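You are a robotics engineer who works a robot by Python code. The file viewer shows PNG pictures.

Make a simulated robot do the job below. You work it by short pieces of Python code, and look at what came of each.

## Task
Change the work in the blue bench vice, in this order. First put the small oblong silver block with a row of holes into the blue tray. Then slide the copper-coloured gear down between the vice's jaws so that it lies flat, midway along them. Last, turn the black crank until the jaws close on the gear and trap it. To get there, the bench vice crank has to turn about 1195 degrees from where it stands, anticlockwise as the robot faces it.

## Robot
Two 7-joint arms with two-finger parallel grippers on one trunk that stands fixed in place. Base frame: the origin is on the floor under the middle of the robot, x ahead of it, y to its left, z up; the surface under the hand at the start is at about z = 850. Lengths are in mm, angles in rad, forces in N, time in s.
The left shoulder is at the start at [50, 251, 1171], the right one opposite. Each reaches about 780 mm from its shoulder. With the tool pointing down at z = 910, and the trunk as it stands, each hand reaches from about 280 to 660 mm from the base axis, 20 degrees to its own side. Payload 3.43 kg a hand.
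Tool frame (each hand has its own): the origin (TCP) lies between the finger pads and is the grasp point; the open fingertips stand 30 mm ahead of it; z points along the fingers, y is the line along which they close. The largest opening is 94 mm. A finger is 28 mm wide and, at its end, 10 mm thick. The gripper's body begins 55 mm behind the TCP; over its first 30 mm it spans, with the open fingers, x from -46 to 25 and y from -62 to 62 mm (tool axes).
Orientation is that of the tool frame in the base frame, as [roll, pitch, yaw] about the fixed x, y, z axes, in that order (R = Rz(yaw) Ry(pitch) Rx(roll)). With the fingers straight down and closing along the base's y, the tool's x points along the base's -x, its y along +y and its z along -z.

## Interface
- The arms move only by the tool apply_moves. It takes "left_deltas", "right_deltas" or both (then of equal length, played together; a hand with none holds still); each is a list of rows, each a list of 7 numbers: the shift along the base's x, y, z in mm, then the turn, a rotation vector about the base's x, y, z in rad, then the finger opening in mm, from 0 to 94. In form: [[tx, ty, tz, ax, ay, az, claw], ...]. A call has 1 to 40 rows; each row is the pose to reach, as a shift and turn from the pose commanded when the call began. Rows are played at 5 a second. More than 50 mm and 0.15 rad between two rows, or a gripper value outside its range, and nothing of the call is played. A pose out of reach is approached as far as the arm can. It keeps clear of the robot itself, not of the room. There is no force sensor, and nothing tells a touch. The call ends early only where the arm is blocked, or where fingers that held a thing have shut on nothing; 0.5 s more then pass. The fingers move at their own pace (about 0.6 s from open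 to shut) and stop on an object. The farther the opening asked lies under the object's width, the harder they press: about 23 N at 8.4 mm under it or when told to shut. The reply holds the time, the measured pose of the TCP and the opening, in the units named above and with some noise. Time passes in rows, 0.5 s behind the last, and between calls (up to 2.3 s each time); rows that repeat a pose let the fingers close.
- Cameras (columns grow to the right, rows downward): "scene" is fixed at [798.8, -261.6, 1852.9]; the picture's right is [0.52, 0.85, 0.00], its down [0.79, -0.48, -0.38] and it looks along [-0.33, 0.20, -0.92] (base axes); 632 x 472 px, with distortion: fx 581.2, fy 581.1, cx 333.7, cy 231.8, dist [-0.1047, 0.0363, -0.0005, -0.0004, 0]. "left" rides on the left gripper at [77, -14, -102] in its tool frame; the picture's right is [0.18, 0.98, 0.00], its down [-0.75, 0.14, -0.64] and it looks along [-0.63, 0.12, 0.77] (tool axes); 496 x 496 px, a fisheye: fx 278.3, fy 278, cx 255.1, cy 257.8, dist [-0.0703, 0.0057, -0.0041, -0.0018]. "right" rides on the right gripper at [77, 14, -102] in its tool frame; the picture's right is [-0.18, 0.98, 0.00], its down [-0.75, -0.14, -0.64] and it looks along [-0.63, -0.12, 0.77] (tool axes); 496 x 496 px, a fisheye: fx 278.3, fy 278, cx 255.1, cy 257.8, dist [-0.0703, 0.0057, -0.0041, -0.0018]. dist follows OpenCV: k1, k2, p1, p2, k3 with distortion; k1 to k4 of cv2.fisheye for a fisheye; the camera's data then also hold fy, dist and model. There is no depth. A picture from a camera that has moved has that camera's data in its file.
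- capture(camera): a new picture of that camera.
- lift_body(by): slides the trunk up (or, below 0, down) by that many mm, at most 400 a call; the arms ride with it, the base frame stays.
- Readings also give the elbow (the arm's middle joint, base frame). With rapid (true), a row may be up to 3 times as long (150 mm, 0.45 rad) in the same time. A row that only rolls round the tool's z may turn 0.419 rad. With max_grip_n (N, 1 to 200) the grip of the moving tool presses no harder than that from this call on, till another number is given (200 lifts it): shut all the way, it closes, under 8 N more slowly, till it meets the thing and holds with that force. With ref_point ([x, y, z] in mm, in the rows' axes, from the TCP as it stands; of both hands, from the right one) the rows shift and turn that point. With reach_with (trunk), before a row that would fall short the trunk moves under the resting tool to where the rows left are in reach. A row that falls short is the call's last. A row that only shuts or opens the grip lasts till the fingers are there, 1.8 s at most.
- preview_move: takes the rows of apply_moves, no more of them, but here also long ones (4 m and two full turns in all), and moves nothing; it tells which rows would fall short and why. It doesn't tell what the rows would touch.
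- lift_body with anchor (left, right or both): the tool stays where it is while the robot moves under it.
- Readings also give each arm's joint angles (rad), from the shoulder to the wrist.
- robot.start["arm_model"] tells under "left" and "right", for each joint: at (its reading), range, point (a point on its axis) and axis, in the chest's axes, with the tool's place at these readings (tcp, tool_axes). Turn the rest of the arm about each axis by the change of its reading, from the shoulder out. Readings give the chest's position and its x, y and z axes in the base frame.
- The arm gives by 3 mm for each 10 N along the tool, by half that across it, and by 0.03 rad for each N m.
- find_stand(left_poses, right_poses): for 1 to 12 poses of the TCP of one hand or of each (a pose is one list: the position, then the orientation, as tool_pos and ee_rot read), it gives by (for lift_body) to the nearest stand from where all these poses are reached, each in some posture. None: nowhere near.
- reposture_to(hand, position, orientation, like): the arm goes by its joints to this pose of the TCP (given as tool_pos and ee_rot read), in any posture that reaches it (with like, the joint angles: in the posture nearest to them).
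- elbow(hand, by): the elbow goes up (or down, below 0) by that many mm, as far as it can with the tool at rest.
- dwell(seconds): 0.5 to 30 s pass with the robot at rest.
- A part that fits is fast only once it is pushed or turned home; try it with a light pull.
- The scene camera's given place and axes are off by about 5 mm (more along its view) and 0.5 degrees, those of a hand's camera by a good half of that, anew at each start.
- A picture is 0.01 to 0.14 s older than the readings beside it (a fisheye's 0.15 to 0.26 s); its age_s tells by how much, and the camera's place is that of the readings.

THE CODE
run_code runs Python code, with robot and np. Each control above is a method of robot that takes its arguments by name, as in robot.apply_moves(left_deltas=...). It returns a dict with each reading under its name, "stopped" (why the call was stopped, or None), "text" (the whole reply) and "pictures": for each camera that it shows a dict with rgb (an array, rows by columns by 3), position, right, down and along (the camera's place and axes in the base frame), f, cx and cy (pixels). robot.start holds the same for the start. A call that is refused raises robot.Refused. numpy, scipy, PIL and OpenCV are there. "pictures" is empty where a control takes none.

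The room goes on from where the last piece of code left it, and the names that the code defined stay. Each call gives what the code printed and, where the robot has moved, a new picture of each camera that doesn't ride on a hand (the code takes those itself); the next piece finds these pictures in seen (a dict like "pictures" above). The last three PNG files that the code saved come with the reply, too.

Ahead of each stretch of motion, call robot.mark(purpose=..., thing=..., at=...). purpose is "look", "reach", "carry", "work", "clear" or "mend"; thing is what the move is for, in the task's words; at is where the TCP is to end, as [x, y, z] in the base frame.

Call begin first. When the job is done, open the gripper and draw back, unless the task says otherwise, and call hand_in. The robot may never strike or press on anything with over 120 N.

Request:
begin()

```text
The code runs in /workdir/runs/start0.
clock: 0.0
left_tool_pos: [340.8, 14.9, 1197.8]
left_ee_rot: [3.141, 0.0, 3.141]
left_grip_width: 93.9
left_joint angles: [2.201, 0.216, -1.557, 1.616, 2.196, -1.681, 1.442]
left_elbow: [288.2, 295.7, 1343.7]
right_tool_pos: [364.9, -289.3, 1138.1]
right_ee_rot: [-3.14, 0.001, 3.139]
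right_grip_width: 94.1
right_joint angles: [1.765, 1.054, -1.241, 1.983, -1.264, 1.981, -2.131]
right_elbow: [210.6, -504.2, 1205.4]
trunk travel left (down, up): [-386.0, 45.0]
chest position: [-1.1, -0.5, 1170.8]
chest axes: [[1.0, 0.0, 0.0], [0.0, 1.0, 0.0], [0.0, 0.0, 1.0]]
at 0 s; pictures: scene
```

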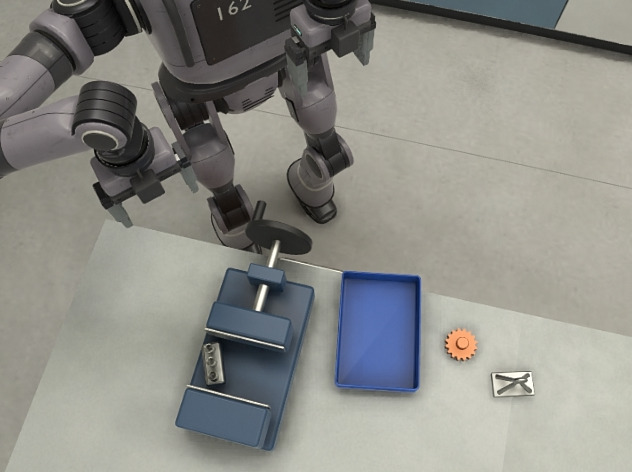

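```python
import numpy as np, cv2, json
from PIL import Image
st=robot.start
print(st.keys())
print(st['text'])
print(st['arm_model'])
p=st['pictures']['scene']
print({k:v for k,v in p.items() if k!='rgb'})
def save(im,name,s=1,crop=None):
    im=np.asarray(im)
    if crop is not None:
        x0,y0,x1,y1=crop; im=im[y0:y1,x0:x1]
    im=cv2.resize(im,None,fx=s,fy=s,interpolation=cv2.INTER_CUBIC)
    Image.fromarray(im).save(name)
L0=robot.capture(camera='left')['pictures']['left']
R0=robot.capture(camera='right')['pictures']['right']
print({k:v for k,v in L0.items() if k!='rgb'})
print({k:v for k,v in R0.items() if k!='rgb'})
save(p['rgb'],'s.png',3,(150,180,560,472))
save(L0['rgb'],'l.png',2)
save(R0['rgb'],'r.png',2)
```

```text
dict_keys(['stopped', 'text', 'clock', 'left_tool_pos', 'left_ee_rot', 'left_grip_width', 'left_joint angles', 'left_elbow', 'right_tool_pos', 'right_ee_rot', 'right_grip_width', 'right_joint angles', 'right_elbow', 'trunk travel left (down, up)', 'chest position', 'chest axes', 'pictures', 'arm_model'])
clock: 0.0
left_tool_pos: [340.8, 14.9, 1197.8]
left_ee_rot: [3.141, 0.0, 3.141]
left_grip_width: 93.9
left_joint angles: [2.201, 0.216, -1.557, 1.616, 2.196, -1.681, 1.442]
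left_elbow: [288.2, 295.7, 1343.7]
right_tool_pos: [364.9, -289.3, 1138.1]
right_ee_rot: [-3.14, 0.001, 3.139]
right_grip_width: 94.1
right_joint angles: [1.765, 1.054, -1.241, 1.983, -1.264, 1.981, -2.131]
right_elbow: [210.6, -504.2, 1205.4]
trunk travel left (down, up): [-386.0, 45.0]
chest position: [-1.1, -0.5, 1170.8]
chest axes: [[1.0, 0.0, 0.0], [0.0, 1.0, 0.0], [0.0, 0.0, 1.0]]
{'left': {'at': [2.20121, 0.21555, -1.55736, 1.61652, 2.19562, -1.68145, 1.44112], 'range': [[-1.15192, 2.96706], [-0.40143, 2.56563], [-2.56563, 2.56563], [0.03491, 2.51327], [-2.86234, 2.86234], [-2.00713, 2.00713], [-3.00197, 3.00197]], 'point': [[50.0, 186.7, 0.0], [50.0, 251.1, 0.0], [120.5, 270.2, 51.4], [288.1, 295.3, 174.1], [315.9, 207.8, 195.9], [341.1, 14.8, 217.5], [341.1, 14.8, 162.5]], 'axis': [[0.0, -1.0, 0.0], [-0.5895, 0.0, 0.8078], [-0.7891, -0.2139, -0.5758], [0.5917, -0.0131, -0.806], [-0.1286, 0.9855, -0.1105], [-0.9916, -0.1294, -0.0001], [-0.0001, 0.0, 1.0]], 'slides': [False, False, False, False, False, False, False], 'tcp': [341.1, 14.8, 27.5], 'tool_axes': [[-1.0, 0.0, -0.0001], [0.0, 1.0, 0.0], [0.0001, 0.0, -1.0]]}, 'right': {'at': [1.76453, 1.05453, -1.24023, 1.98269, -1.26327, 1.98025, -2.13157], 'range': [[-1.15192, 2.96706], [-0.40143, 2.56563], [-2.56563, 2.56563], [0.03491, 2.51327], [-2.86234, 2.86234], [-2.00713, 2.00713], [-3.00197, 3.00197]], 'point': [[50.0, -186.7, 0.0], [50.0, -251.1, 0.0], [93.2, -328.8, 8.5], [209.0, -500.6, 37.8], [268.9, -441.3, 80.1], [364.6, -289.3, 158.2], [364.6, -289.3, 103.2]], 'axis': [[0.0, -1.0, 0.0], [0.1925, 0.0, -0.9813], [0.4844, -0.8697, 0.095], [-0.459, -0.1602, 0.8739], [0.4885, 0.776, 0.3989], [-0.8462, 0.5329, -0.0004], [0.0008, 0.0004, -1.0]], 'slides': [False, False, False, False, False, False, False], 'tcp':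 [364.7, -289.2, -31.8], 'tool_axes': [[-1.0, 0.0013, -0.0008], [0.0013, 1.0, 0.0004], [0.0008, 0.0004, -1.0]]}}
{'position': array([ 798.8, -261.6, 1852.9]), 'right': array([0.5224, 0.8527, 0.    ]), 'down': array([ 0.7879, -0.4827, -0.3824]), 'along': array([-0.3261,  0.1998, -0.924 ]), 'f': 581.2, 'cx': 333.7, 'cy': 231.8, 'fy': 581.1, 'dist': array([-0.1047,  0.0363, -0.0005, -0.0004,  0.    ]), 'model': 'radial', 'age_s': 0.082}
{'position': array([2.6450e+02, 6.0000e-01, 1.3011e+03]), 'right': array([-0.1837,  0.983 , -0.0013]), 'down': array([0.7536, 0.1417, 0.6418]), 'along': array([ 0.631 ,  0.117 , -0.7668]), 'f': 278.3, 'cx': 255.1, 'cy': 257.8, 'fy': 278.0, 'dist': array([-0.0703,  0.0057, -0.0041, -0.0018]), 'model': 'fisheye', 'age_s': 0.225}
{'position': array([ 287.3, -274.5, 1241.3]), 'right': array([0.1852, 0.9827, 0.0014]), 'down': array([ 0.7525, -0.1427,  0.6429]), 'along': array([ 0.6321, -0.118 , -0.7659]), 'f': 278.3, 'cx': 255.1, 'cy': 257.8, 'fy': 278.0, 'dist': array([-0.0703,  0.0057, -0.0041, -0.0018]), 'model': 'fisheye', 'age_s': 0.218}
at 0 s; pictures: s.png, l.png, r.png
```

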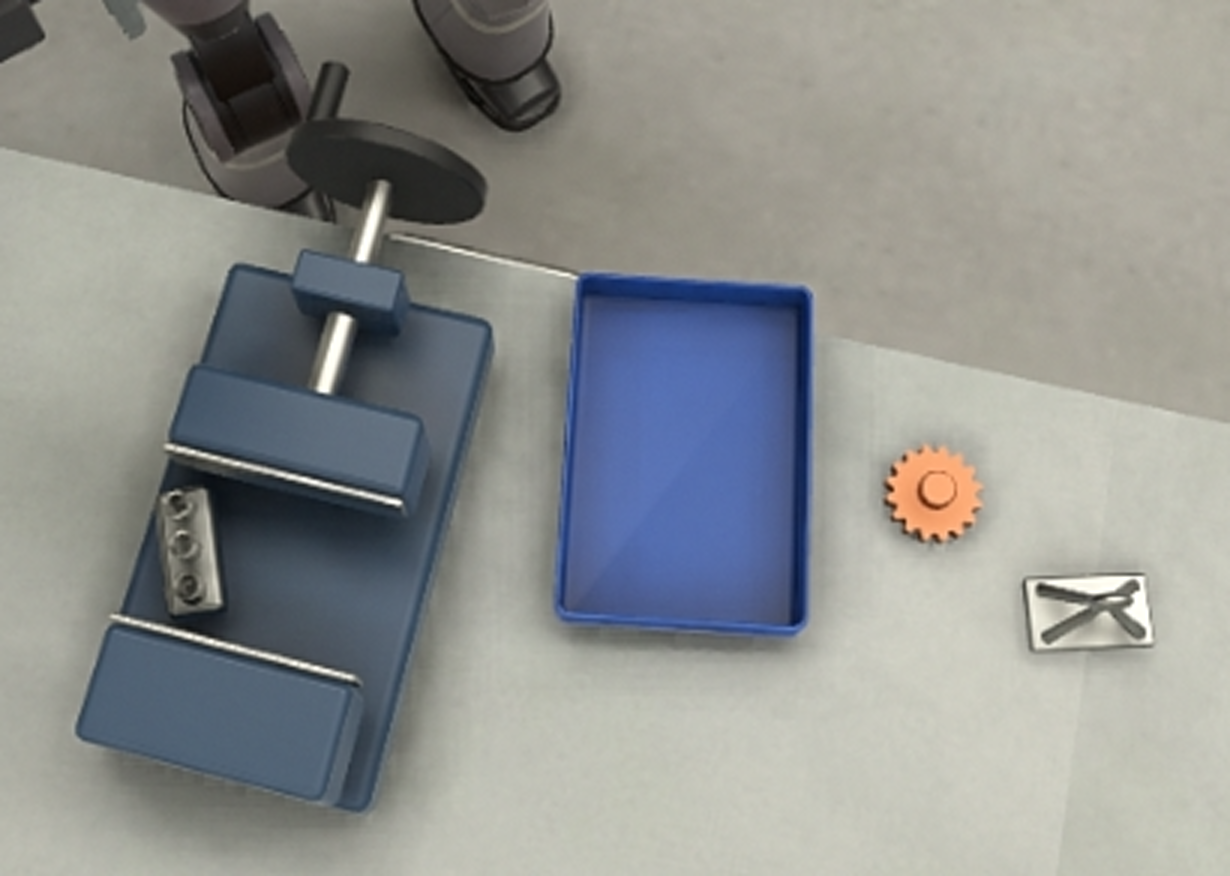

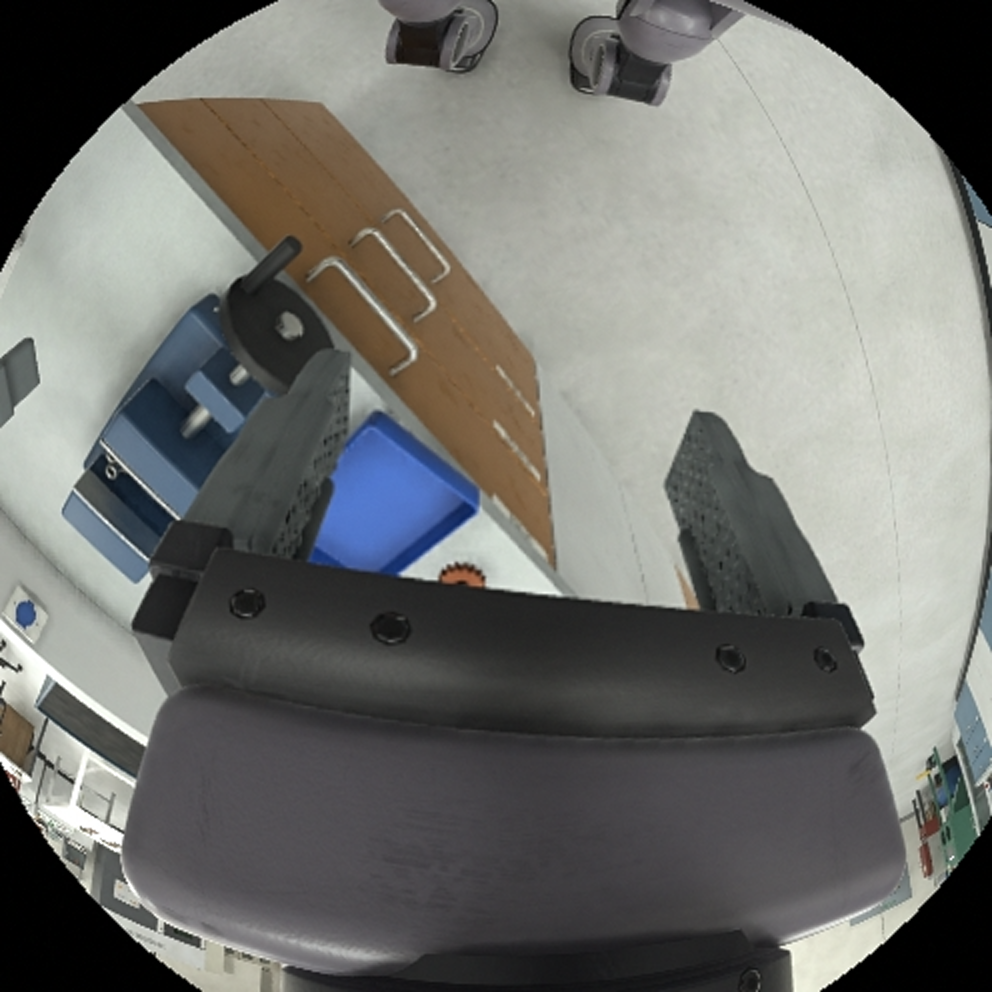

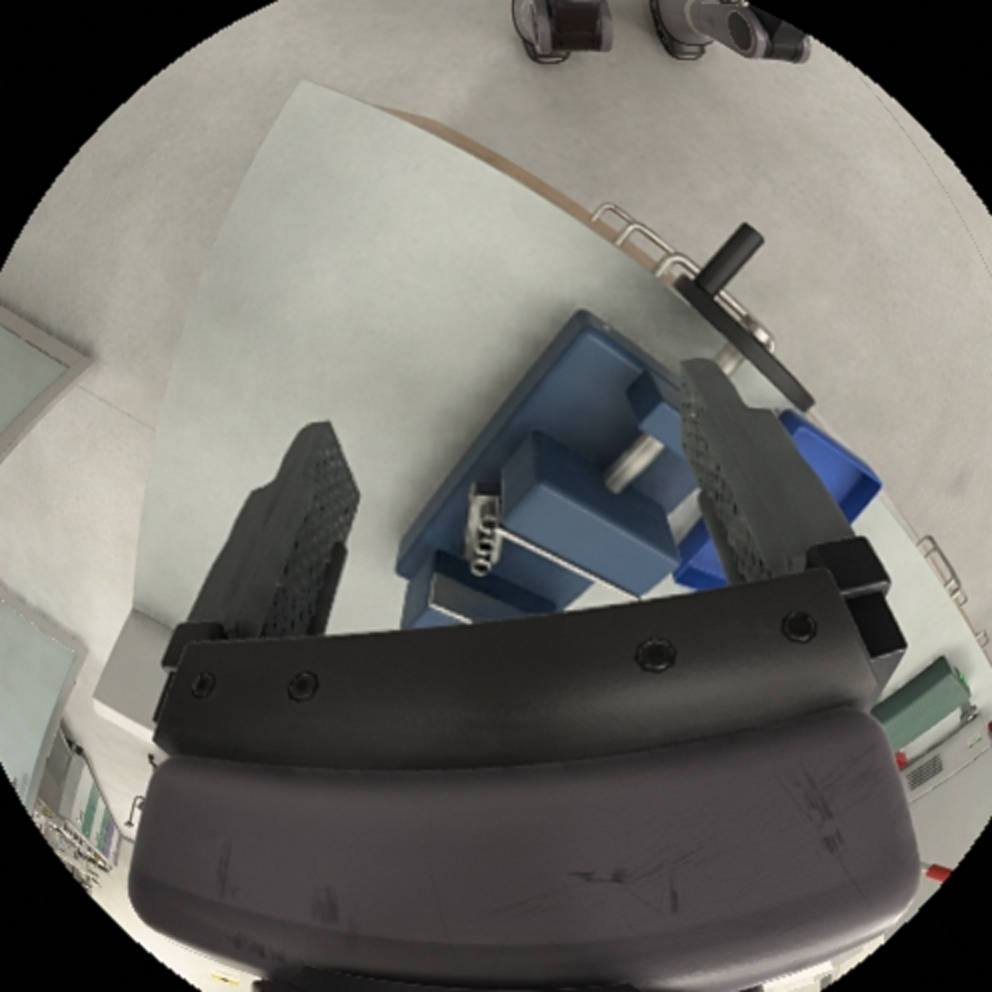

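```python
from scipy.spatial.transform import Rotation as Rot
def Kof(c): return np.array([[c['f'],0,c['cx']],[0,c.get('fy',c['f']),c['cy']],[0,0,1.]])
def Rc(c): return np.array([c['right'],c['down'],c['along']],float).T
def ray(c,uv):
    uv=np.array(uv,float).reshape(1,1,2)
    if c['model']=='fisheye': n=cv2.fisheye.undistortPoints(uv,Kof(c),np.array(c['dist'],float)).ravel()
    else: n=cv2.undistortPoints(uv,Kof(c),np.array(c['dist'],float)).ravel()
    d=Rc(c)@np.array([n[0],n[1],1]); return np.array(c['position'],float),d/np.linalg.norm(d)
def proj(c,P):
    P=np.atleast_2d(np.array(P,float)); X=(P-c['position'])@Rc(c)
    if c['model']=='fisheye':
        r=np.hypot(X[:,0],X[:,1]); th=np.arctan2(r,X[:,2]); k=c['dist']
        td=th*(1+k[0]*th**2+k[1]*th**4+k[2]*th**6+k[3]*th**8)
        return np.c_[c['f']*td*X[:,0]/r+c['cx'],c['fy']*td*X[:,1]/r+c['cy']]
    return cv2.projectPoints(X,np.zeros(3),np.zeros(3),Kof(c),np.array(c['dist'],float))[0].reshape(-1,2)
def onz(c,uv,z):
    o,d=ray(c,uv); return o+d*(z-o[2])/d[2]
def tri(*obs):
    A=np.zeros((3,3));b=np.zeros(3)
    for c,uv in obs:
        o,d=ray(c,uv); M=np.eye(3)-np.outer(d,d); A+=M;b+=M@o
    P=np.linalg.solve(A,b)
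    return P.round(1),[round(float(np.linalg.norm(np.cross(P-ray(c,uv)[0],ray(c,uv)[1]))),1) for c,uv in obs]
def zoom(c,name,crop,s,pts=None,lines=None,gamma=1.0,step=10):
    im=c['rgb'] if isinstance(c,dict) else c
    x0,y0,x1,y1=crop
    im=(255*(np.asarray(im)[y0:y1,x0:x1]/255.)**gamma).clip(0,255).astype(np.uint8)
    im=cv2.resize(im,None,fx=s,fy=s,interpolation=cv2.INTER_CUBIC).copy()
    f=lambda u,v:(int(round((u-x0+.5)*s-.5)),int(round((v-y0+.5)*s-.5)))
    for x in range((x0//step+1)*step,x1,step):
        X=f(x,0)[0]; cv2.line(im,(X,0),(X,8),(255,255,0),1); cv2.putText(im,str(x),(X-12,20),0,0.38,(255,255,0),1)
    for y in range((y0//step+1)*step,y1,step):
        Y=f(0,y)[1]; cv2.line(im,(0,Y),(8,Y),(255,255,0),1); cv2.putText(im,str(y),(10,Y+4),0,0.38,(255,255,0),1)
    for x in range((x0//step+1)*step,x1,step):
        for y in range((y0//step+1)*step,y1,step):
            cv2.circle(im,f(x,y),1,(255,255,0),-1)
    if pts is not None:
        for u,v in pts: cv2.drawMarker(im,f(u,v),(255,0,0),cv2.MARKER_CROSS,9,1)
    if lines is not None:
        for l in lines:
            for a,b in zip(l[:-1],l[1:]): cv2.line(im,f(*a),f(*b),(255,0,0),1,cv2.LINE_AA)
    Image.fromarray(im).save(name)
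def avgcap(cam,n=6):
    cs=[robot.capture(camera=cam)['pictures'][cam] for _ in range(n)]
    c=dict(cs[-1]); c['rgb']=np.mean([x['rgb'] for x in cs],0).astype(np.uint8)
    for k in ['position','right','down','along']: c[k]=np.mean([x[k] for x in cs],0)
    return c
S0=avgcap('scene');L0=avgcap('left');R0=avgcap('right')
print(L0['position'],R0['position'])
zoom(S0,'s.png',(165,190,335,460),5,gamma=.75)
zoom(L0,'l.png',(20,105,260,305),5,gamma=.75)
zoom(R0,'r.png',(190,100,450,325),5,gamma=.75)
```

```text
[2.6450e+02 6.0000e-01 1.3011e+03] [ 287.3 -274.5 1241.3]
at 0 s; pictures: s.png, l.png, r.png
```

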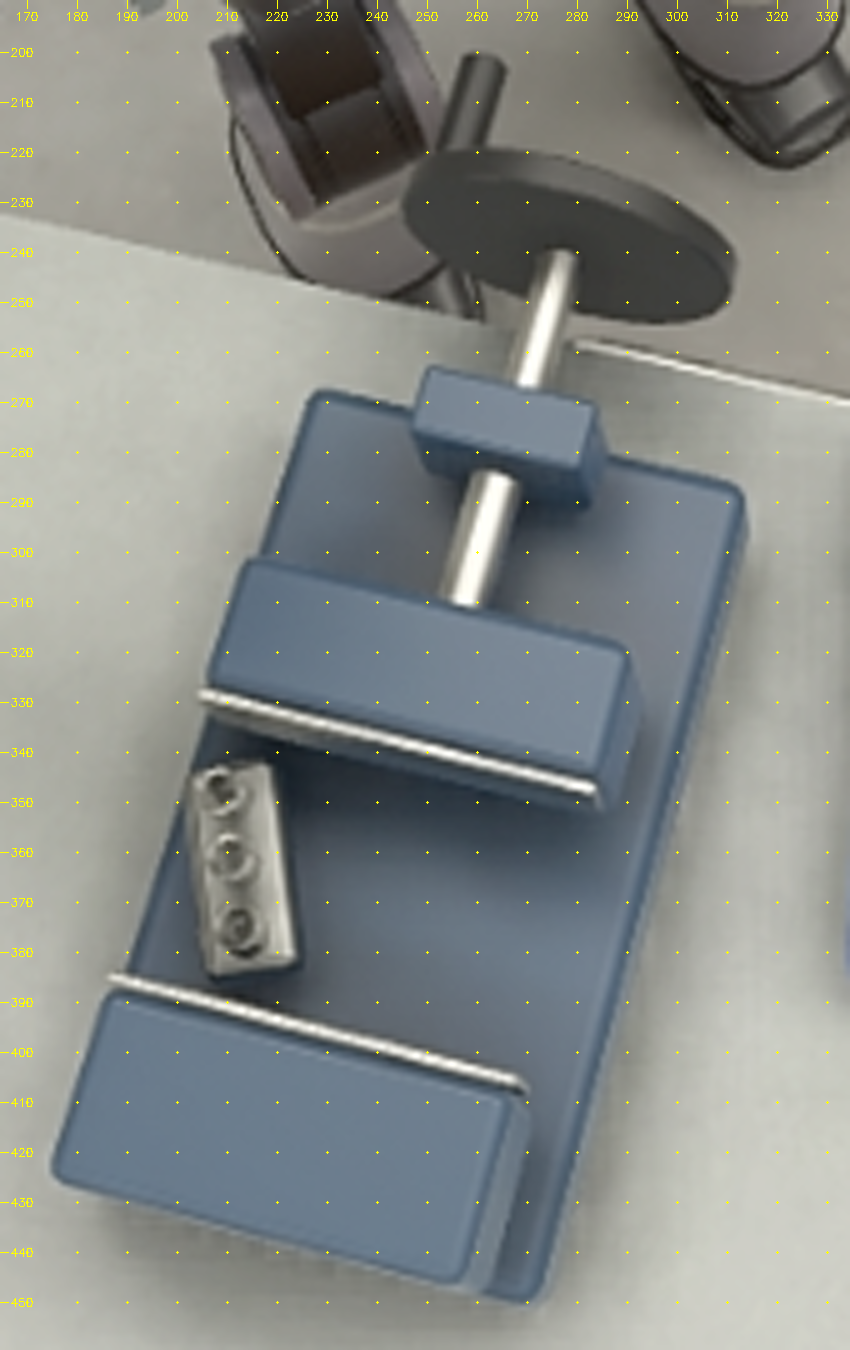

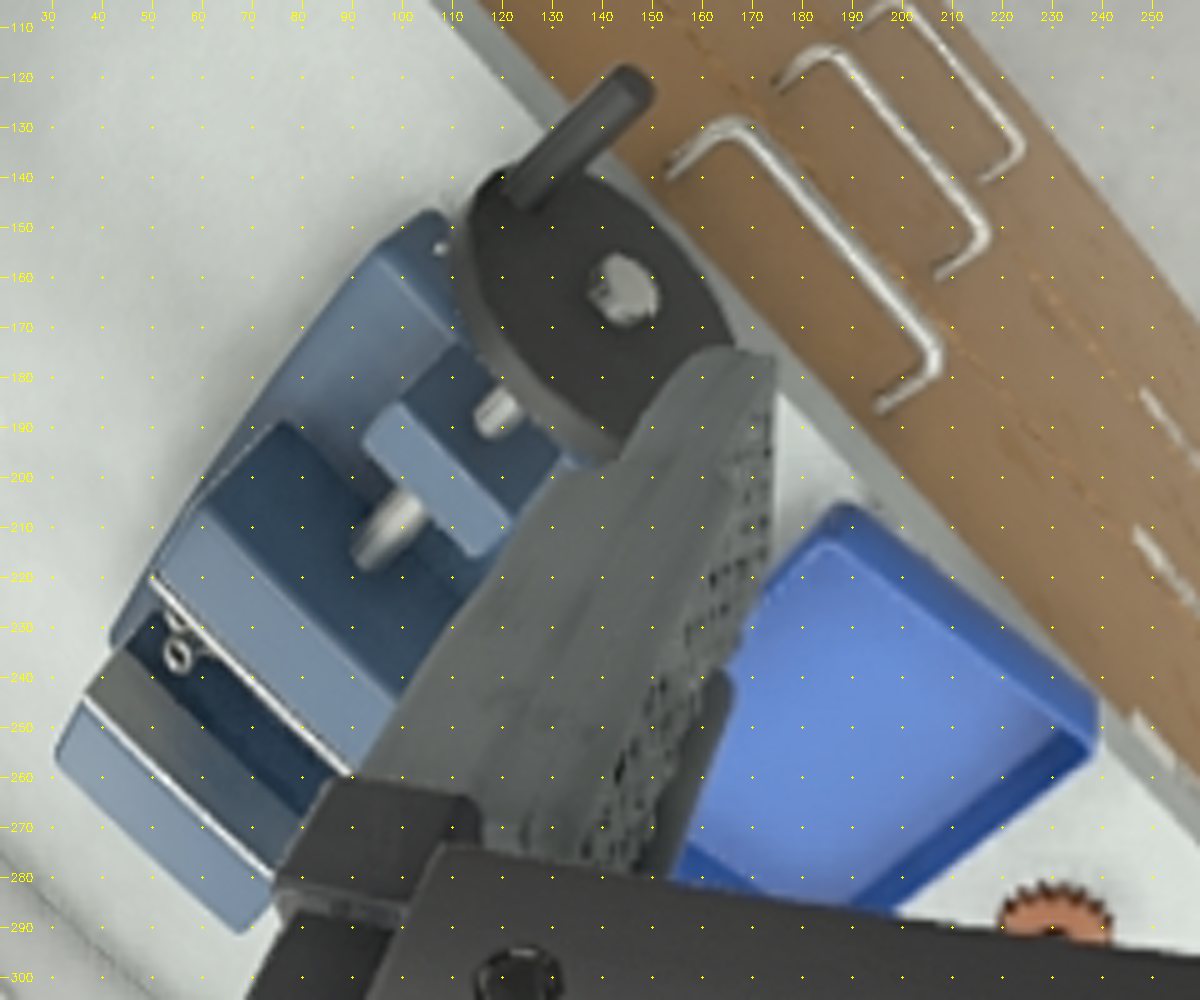

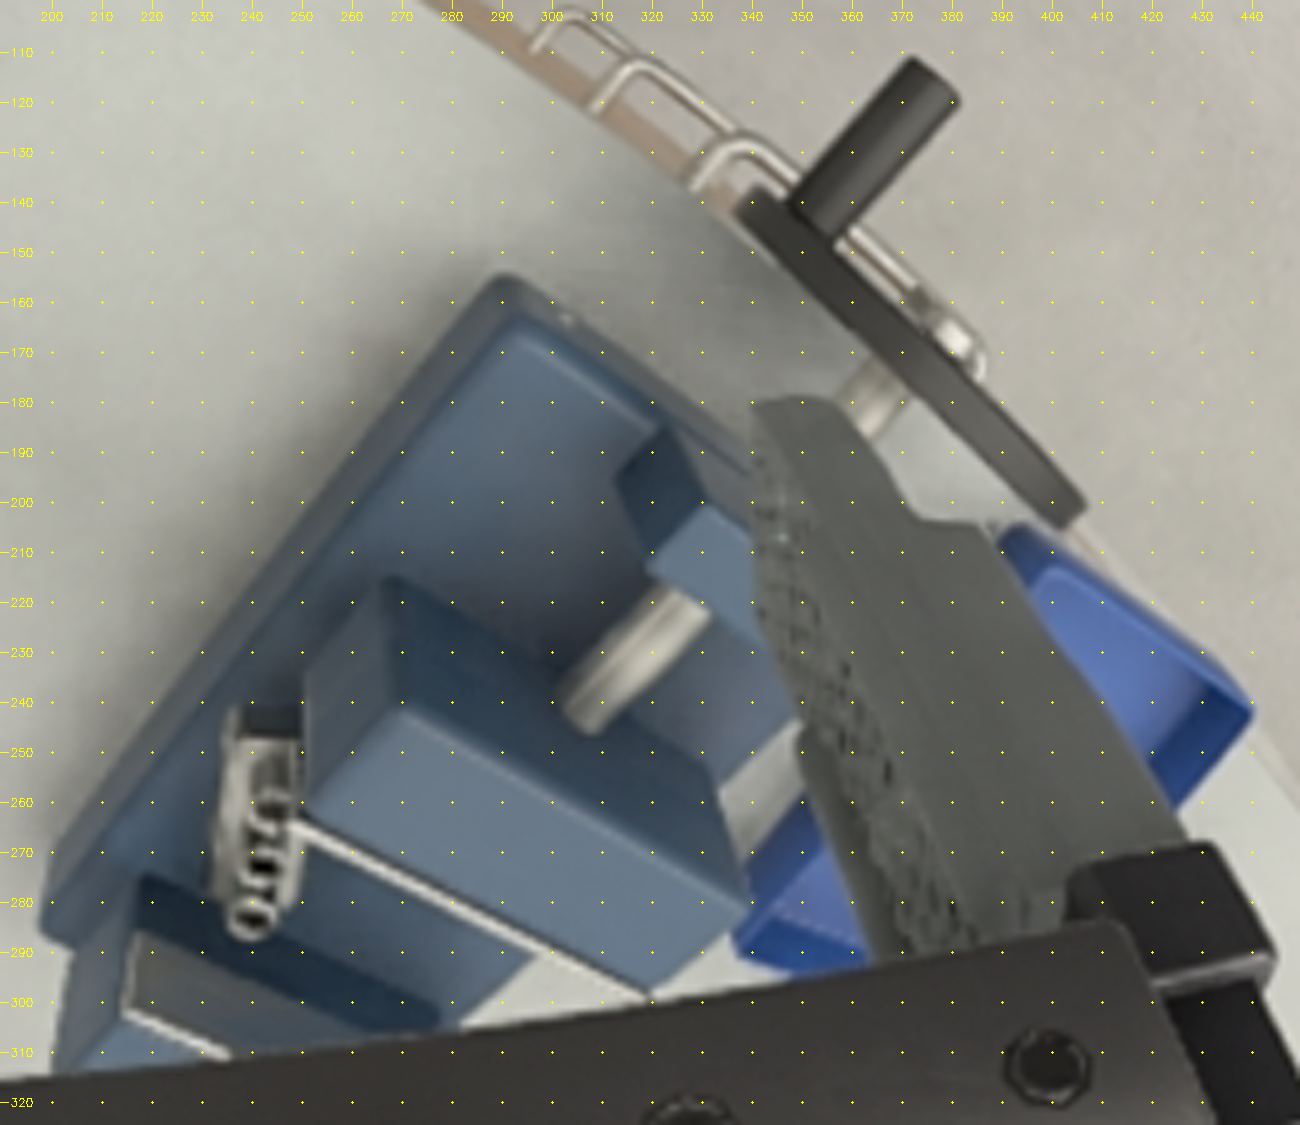

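```python
F={'mj_r':[(S0,(204.5,328)),(L0,(50,219.5)),(R0,(247.5,264))],
'mj_l':[(S0,(284,347.7)),(R0,(320,299))],
'fj_r':[(S0,(186.5,385)),(L0,(36.5,244)),(R0,(214.5,302))],
'handle_end':[(S0,(262,202)),(L0,(146.5,122)),(R0,(377,115.5))],
'handle_root':[(L0,(124.5,142)),(R0,(352,143.5))],
'base_nr':[(S0,(227,267.5)),(L0,(95,154)),(R0,(293,165))],
'nut_nr':[(S0,(250.3,263)),(L0,(100,185)),(R0,(331,200.5))],
'nut_fr':[(S0,(247,274)),(L0,(92,192)),(R0,(319,213))],
'nut_fl':[(S0,(280.5,282)),(L0,(114.5,216.5))],
'hub':[(L0,(145.5,162.5)),(R0,(381,166))],
'mjb_r':[(S0,(214,301)),(L0,(60,206.5)),(R0,(269,241))],
'mjb_l':[(S0,(290.5,319)),(R0,(340,282))],
'fjb_r':[(S0,(174.5,425)),(L0,(30.5,256))],
'fjb_l':[(S0,(257,447)),(L0,(68,291.5))],
'hole3':[(S0,(212.7,375.5)),(L0,(55.3,235.5)),(R0,(239.8,283.2))],
'hole2':[(S0,(210.7,361.3)),(R0,(242,272.5))],
}
for k,v in F.items(): print(k,tri(*v))
zoom(S0,'s.png',(325,260,545,410),6,gamma=.85)
zoom(S0,'s2.png',(190,325,240,395),16,gamma=1,step=5)
zoom(R0,'r.png',(215,225,275,300),14,gamma=1,step=5)
```

```text
mj_r (array([ 519.4, -327.1,  968.8]), [1.3, 1.3, 1.4])
mj_l (array([ 610.6, -235.2,  968.9]), [0.1, 0.1])
fj_r (array([ 583.6, -390.5,  970.4]), [1.6, 0.8, 1.4])
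handle_end (array([ 355.7, -139. ,  925.5]), [0.9, 0.9, 0.9])
handle_root (array([ 389.6, -174.8,  926.5]), [1.9, 1.9])
base_nr (array([ 421.8, -248.9,  897.5]), [0.3, 1.8, 1.7])
nut_nr (array([ 455.1, -212. ,  948.1]), [0.6, 1.3, 1.3])
nut_fr (array([ 469.1, -227.7,  949.9]), [1.5, 2.4, 1.9])
nut_fl (array([ 509.8, -187. ,  949.9]), [0.9, 0.9])
hub (array([ 420.9, -136.8,  930.4]), [2.4, 2.4])
mjb_r (array([ 488.9, -293.9,  968. ]), [0.7, 0.6, 1.2])
mjb_l (array([ 577.5, -204.8,  971.1]), [0.3, 0.3])
fjb_r (array([ 625.8, -432.2,  967. ]), [1.1, 1.1])
fjb_l (array([ 715.4, -342.7,  966.7]), [1.5, 1.5])
hole3 (array([ 583. , -353.4,  937.1]), [2.0, 2.1, 1.3])
hole2 (array([ 562.7, -345. ,  937.4]), [0.9, 0.9])
at 0 s; pictures: s.png, s2.png, r.png
```

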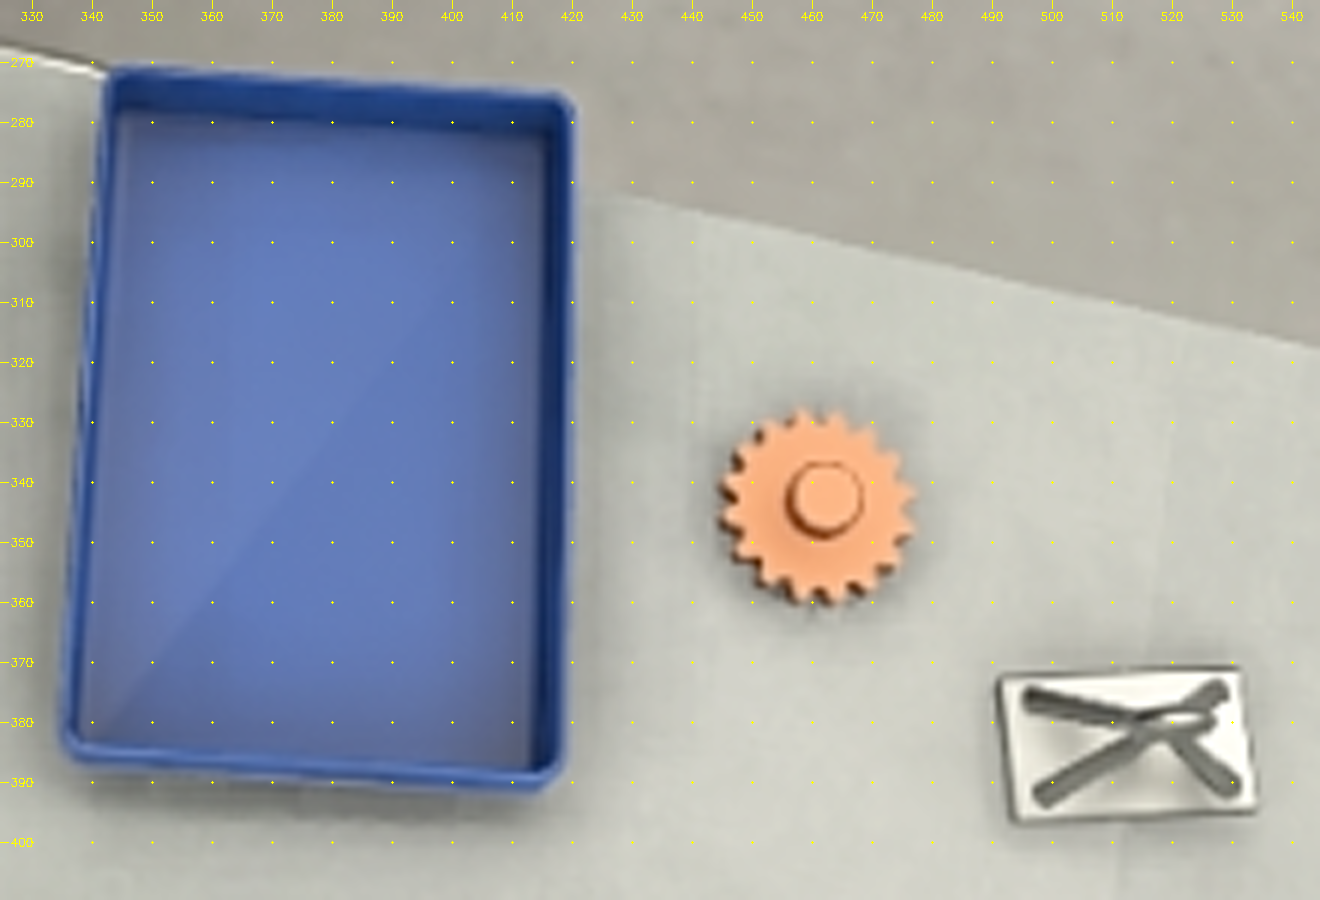

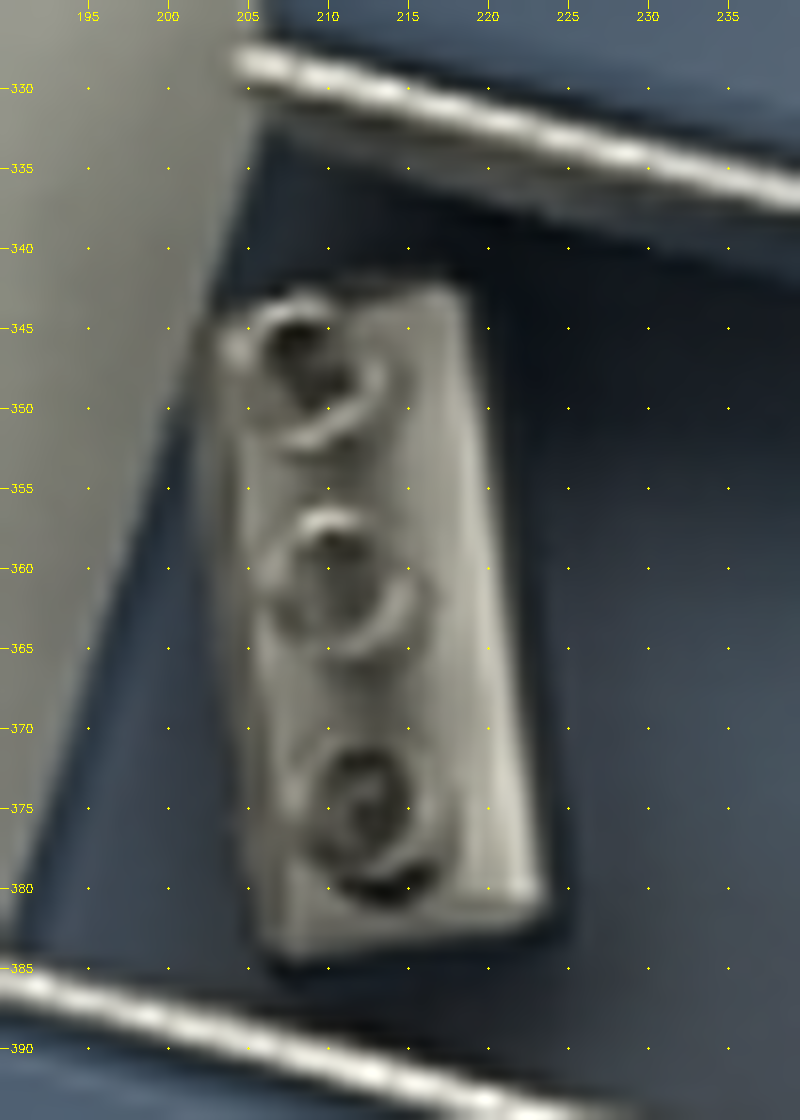

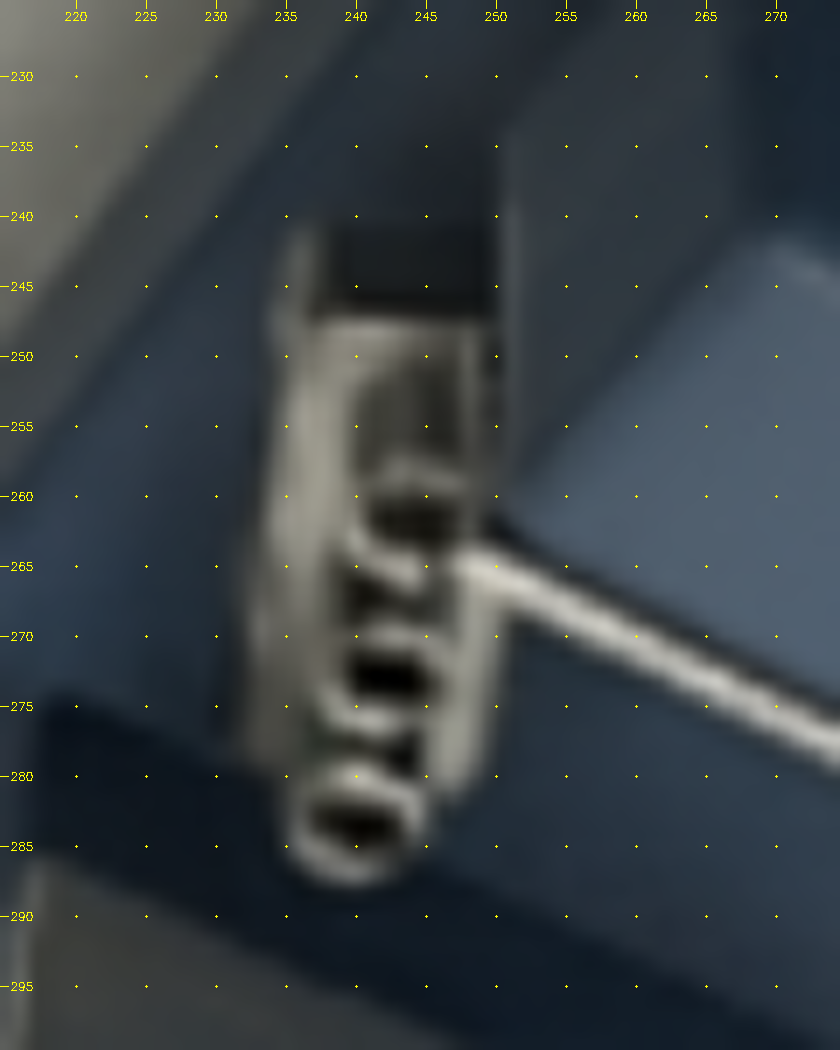

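```python
F2={'tray_nl_top':[(S0,(420,275.5)),(L0,(239,255)),(R0,(440,242))],
'tray_nr_top':[(S0,(342.5,271)),(L0,(184.5,212)),(R0,(399.5,212))],
'tray_nr_bot':[(L0,(188,204.5)),(R0,(392.5,204))],
'tray_fr_top':[(S0,(335,386)),(R0,(336,289))],
'base_nr_bot':[(L0,(106,146)),(R0,(290,153.5))],
'base_fr_bot':[(L0,(41,232)),(R0,(197,281))],
'table_corner':[(S0,(104,219)),(L0,(61,52)),(R0,(151,40))],
'gear':[(S0,(461,344)),(L0,(230.5,290))],
'mj_bot_r':[(L0,(76.5,188.5)),(R0,(267,214))],
}
for k,v in F2.items(): print(k,tri(*v))
for z in (870,880,890):
    print(z,onz(S0,(461,344),z),np.linalg.norm(onz(S0,(445,345),z)-onz(S0,(477,342),z)))
for z in (900,910,915):
    print(z,[onz(S0,uv,z).round(1) for uv in [(202,344),(218.5,342),(224,382),(206,384.5)]])
zoom(L0,'l.png',(205,265,260,305),16,gamma=1,step=5)
zoom(S0,'s.png',(435,318,490,372),16,gamma=1.3,step=5)
```

```text
tray_nl_top (array([607.1,  32.5, 885.3]), [0.7, 1.3, 1.3])
tray_nr_top (array([527.9, -77.9, 884.4]), [0.7, 1.6, 1.3])
tray_nr_bot (array([528. , -78.1, 856.5]), [1.4, 1.4])
tray_fr_top (array([ 690.6, -191.4,  882.6]), [1.5, 1.5])
base_nr_bot (array([ 420. , -247.8,  856.3]), [0.8, 0.8])
base_fr_bot (array([ 607.2, -439.1,  898.7]), [2.6, 2.6])
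table_corner (array([ 192.3, -405.3,  838.4]), [6.1, 9.1, 3.2])
gear (array([741.5,  31.6, 853.1]), [1.4, 1.4])
mj_bot_r (array([ 487.9, -294.9,  905. ]), [0.8, 0.8])
870 [742.66960632  28.03510253 870.        ] 55.827039596044095
880 [743.24067554  25.08836225 880.        ] 55.25905669243187
890 [743.81174476  22.14162196 890.        ] 54.69107378881969
900 [array([ 520.2, -346.8,  900. ]), array([ 531.4, -321.6,  900. ]), array([ 594.2, -344.4,  900. ]), array([ 582.7, -371.5,  900. ])]
910 [array([ 523.1, -345.9,  910. ]), array([ 534.2, -321. ,  910. ]), array([ 596.3, -343.5,  910. ]), array([ 585. , -370.3,  910. ])]
915 [array([ 524.6, -345.4,  915. ]), array([ 535.6, -320.7,  915. ]), array([ 597.4, -343.1,  915. ]), array([ 586.1, -369.7,  915. ])]
at 0 s; pictures: l.png, s.png
```

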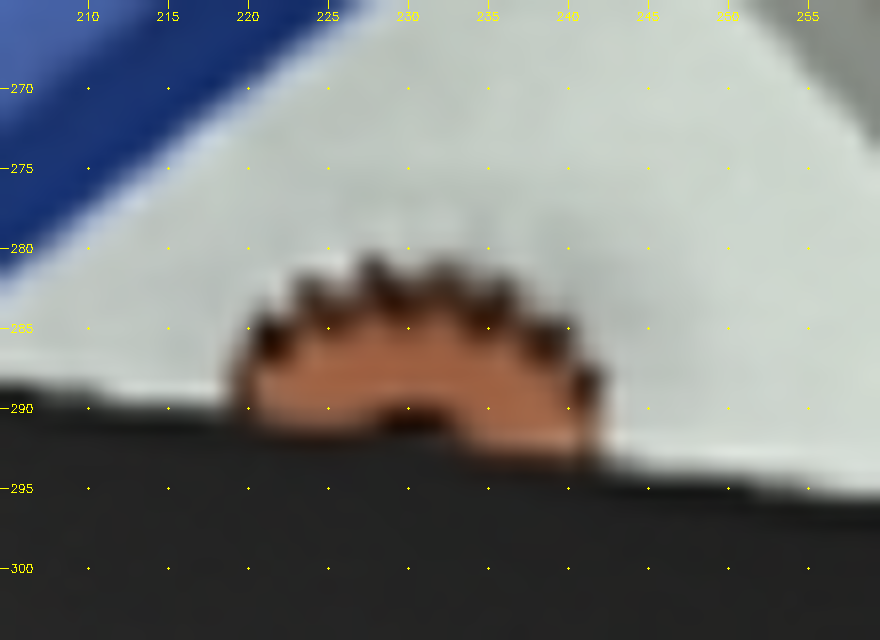

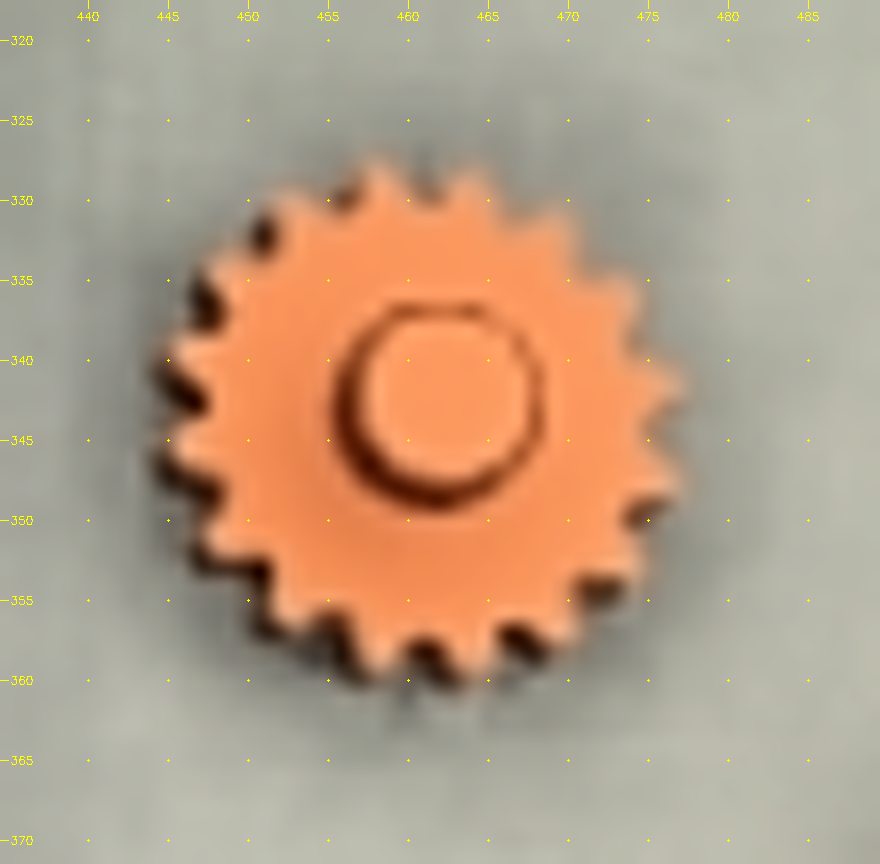

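```python
Rdown=np.array([[-1,0,0],[0,1,0],[0,0,-1.]]).T
def Rt(yaw,tilt,roll=0):
    # yaw: heading (deg), tilt: fingers lean forward from straight down (deg)
    return Rot.from_euler('z',yaw,degrees=True).as_matrix()@Rot.from_euler('y',-tilt,degrees=True).as_matrix()@Rdown@Rot.from_euler('z',roll,degrees=True).as_matrix()
def rpy(R): return Rot.from_matrix(R).as_euler('xyz')
def pose(p,R): return [float(x) for x in list(p)+list(rpy(R))]
G=np.array([742.4,29.5,862])
for hand,yaw in (('left',-18),('right',22)):
    for t in (0,20,30,40,45,50,55,60):
        R=Rt(yaw,t); P=G-22*R[:,2]
        r=robot.find_stand(**{hand+'_poses':[pose(P,R)]})
        print(hand,t,r['text'][:200].replace('\n',' | '))
for t in (0,30,50,70):
    R=Rt(-45,t);P=np.array([597,-313,905])-22*R[:,2]
    print('left vice',t,robot.find_stand(left_poses=[pose(P,R)])['text'][:200])
zoom(S0,'s.png',(60,70,220,240),6,gamma=.7,step=20)
zoom(S0,'s2.png',(270,0,390,110),8,gamma=.7,step=20)
```

```text
left 0 by: None
left 20 by: None
left 30 by: None
left 40 by: None
left 45 by: None
left 50 by: None
left 55 by: -200.0
left 60 by: -200.0
right 0 by: None
right 20 by: None
right 30 by: None
right 40 by: None
right 45 by: None
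right 50 by: None
right 55 by: None
right 60 by: None
left vice 0 by: None
left vice 30 by: None
left vice 50 by: None
left vice 70 by: None
at 0 s; pictures: scene, s.png, s2.png
```

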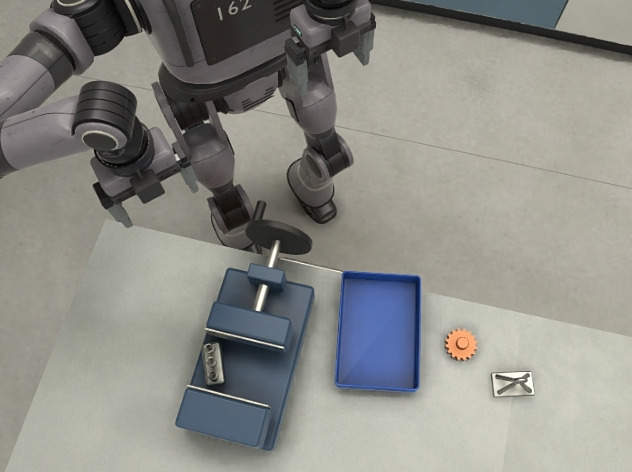

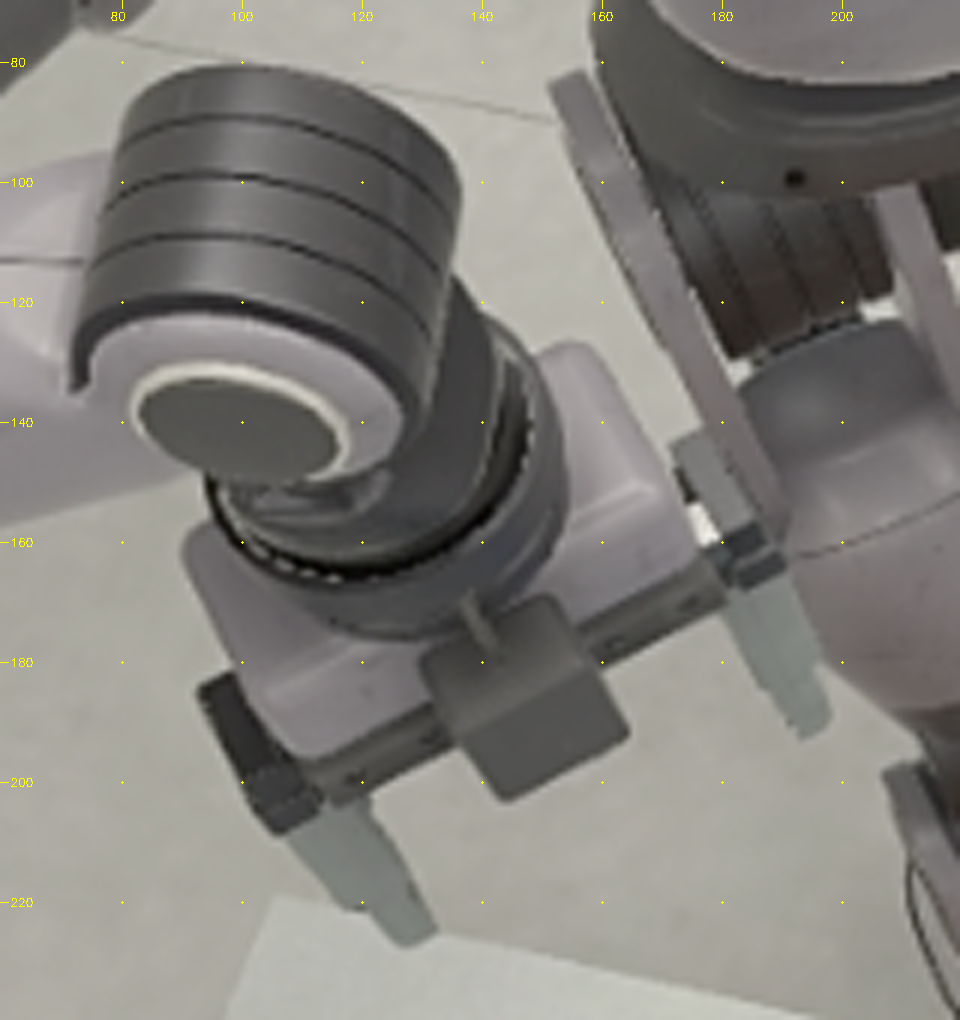

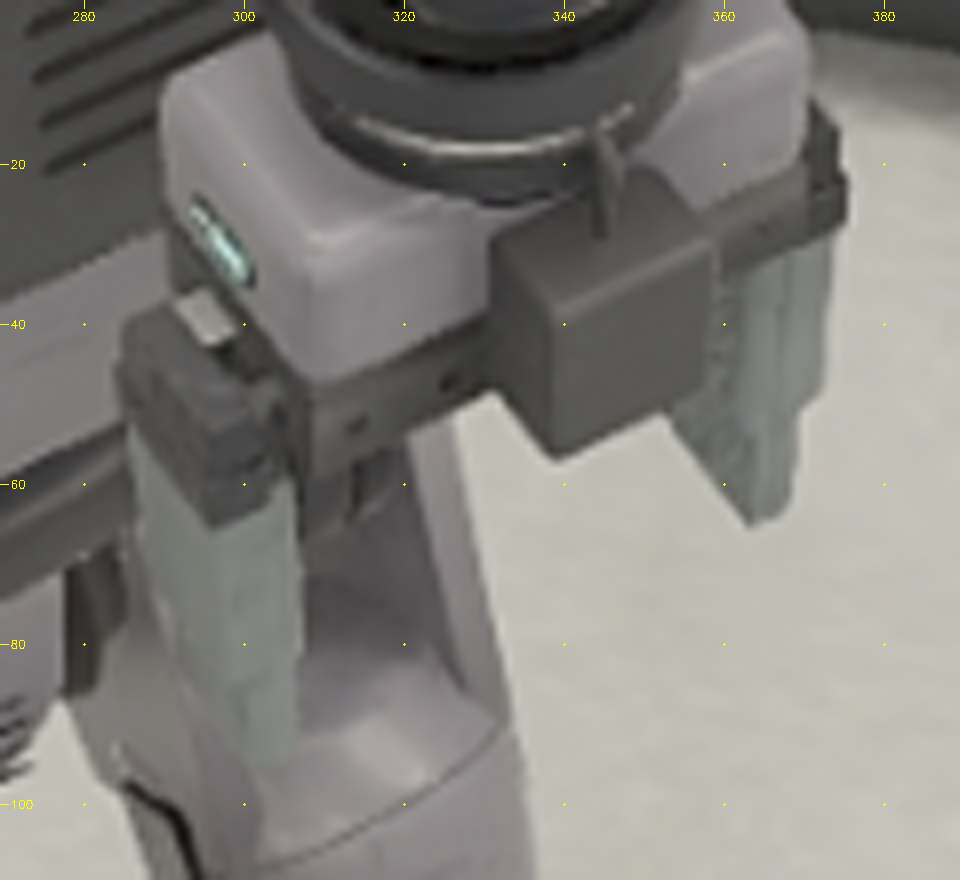

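```python
AM=st['arm_model']
def fk(hand,q,chest=np.array([-1.1,-0.5,1170.8]),full=False):
    m=AM[hand]; R=np.eye(3); t=np.zeros(3); pts=[];axs=[]
    for i in range(7):
        p=np.array(m['point'][i]); a=np.array(m['axis'][i]); a=a/np.linalg.norm(a)
        pts.append(R@p+t+chest); axs.append(R@a)
        Ri=Rot.from_rotvec(a*(q[i]-m['at'][i])).as_matrix()
        t=R@(p-Ri@p)+t; R=R@Ri
    P=R@np.array(m['tcp'])+t+chest; RR=R@np.array(m['tool_axes']).T
    return (P,RR,np.array(pts),np.array(axs)) if full else (P,RR)
for q4 in (0.035,0.1,0.2,0.3,0.4,0.5,0.6,0.8):
    q=np.array(AM['left']['at']);q[3]=q4
    P,RR,pts,_=fk('left',q,full=True); print(q4,np.linalg.norm(pts[5]-pts[1]).round(1))
def toolcam(c,P,R):
    d=dict(c); d['position']=R.T@(c['position']-P)
    for k in('right','down','along'): d[k]=R.T@c[k]
    return d
def onplane(c,uv,p0,n):
    o,d=ray(c,uv); n=np.array(n,float); return o+d*((np.array(p0)-o)@n)/(d@n)
def Rof(r,h): return Rot.from_euler('xyz',r[h+'_ee_rot']).as_matrix()
Lt=toolcam(L0,np.array(st['left_tool_pos']),Rof(st,'left')); Rtc=toolcam(R0,np.array(st['right_tool_pos']),Rof(st,'right'))
print(Lt['position'],Rtc['position'])
def grid(c,y):
    ls=[]
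    for z in (30,20,10,0,-10,-20,-30): ls.append(proj(c,[[x,y,z] for x in np.linspace(-14,14,5)]))
    for x in (-14,0,14): ls.append(proj(c,[[x,y,z] for z in np.linspace(-30,30,9)]))
    return ls
zoom(L0,'l.png',(315,190,435,320),8,lines=grid(Lt,47),gamma=.6)
zoom(R0,'r.png',(85,195,205,325),8,lines=grid(Rtc,-47),gamma=.6)
zoom(R0,'r2.png',(85,195,205,325),8,gamma=.6)
```

```text
0.035 586.2
0.1 586.9
0.2 586.7
0.3 585.0
0.4 581.9
0.5 577.3
0.6 571.3
0.8 555.0
[  76.29151165  -14.28399332 -103.3084836 ] [  77.53487162   14.4342567  -103.30070627]
at 0 s; pictures: l.png, r.png, r2.png
```

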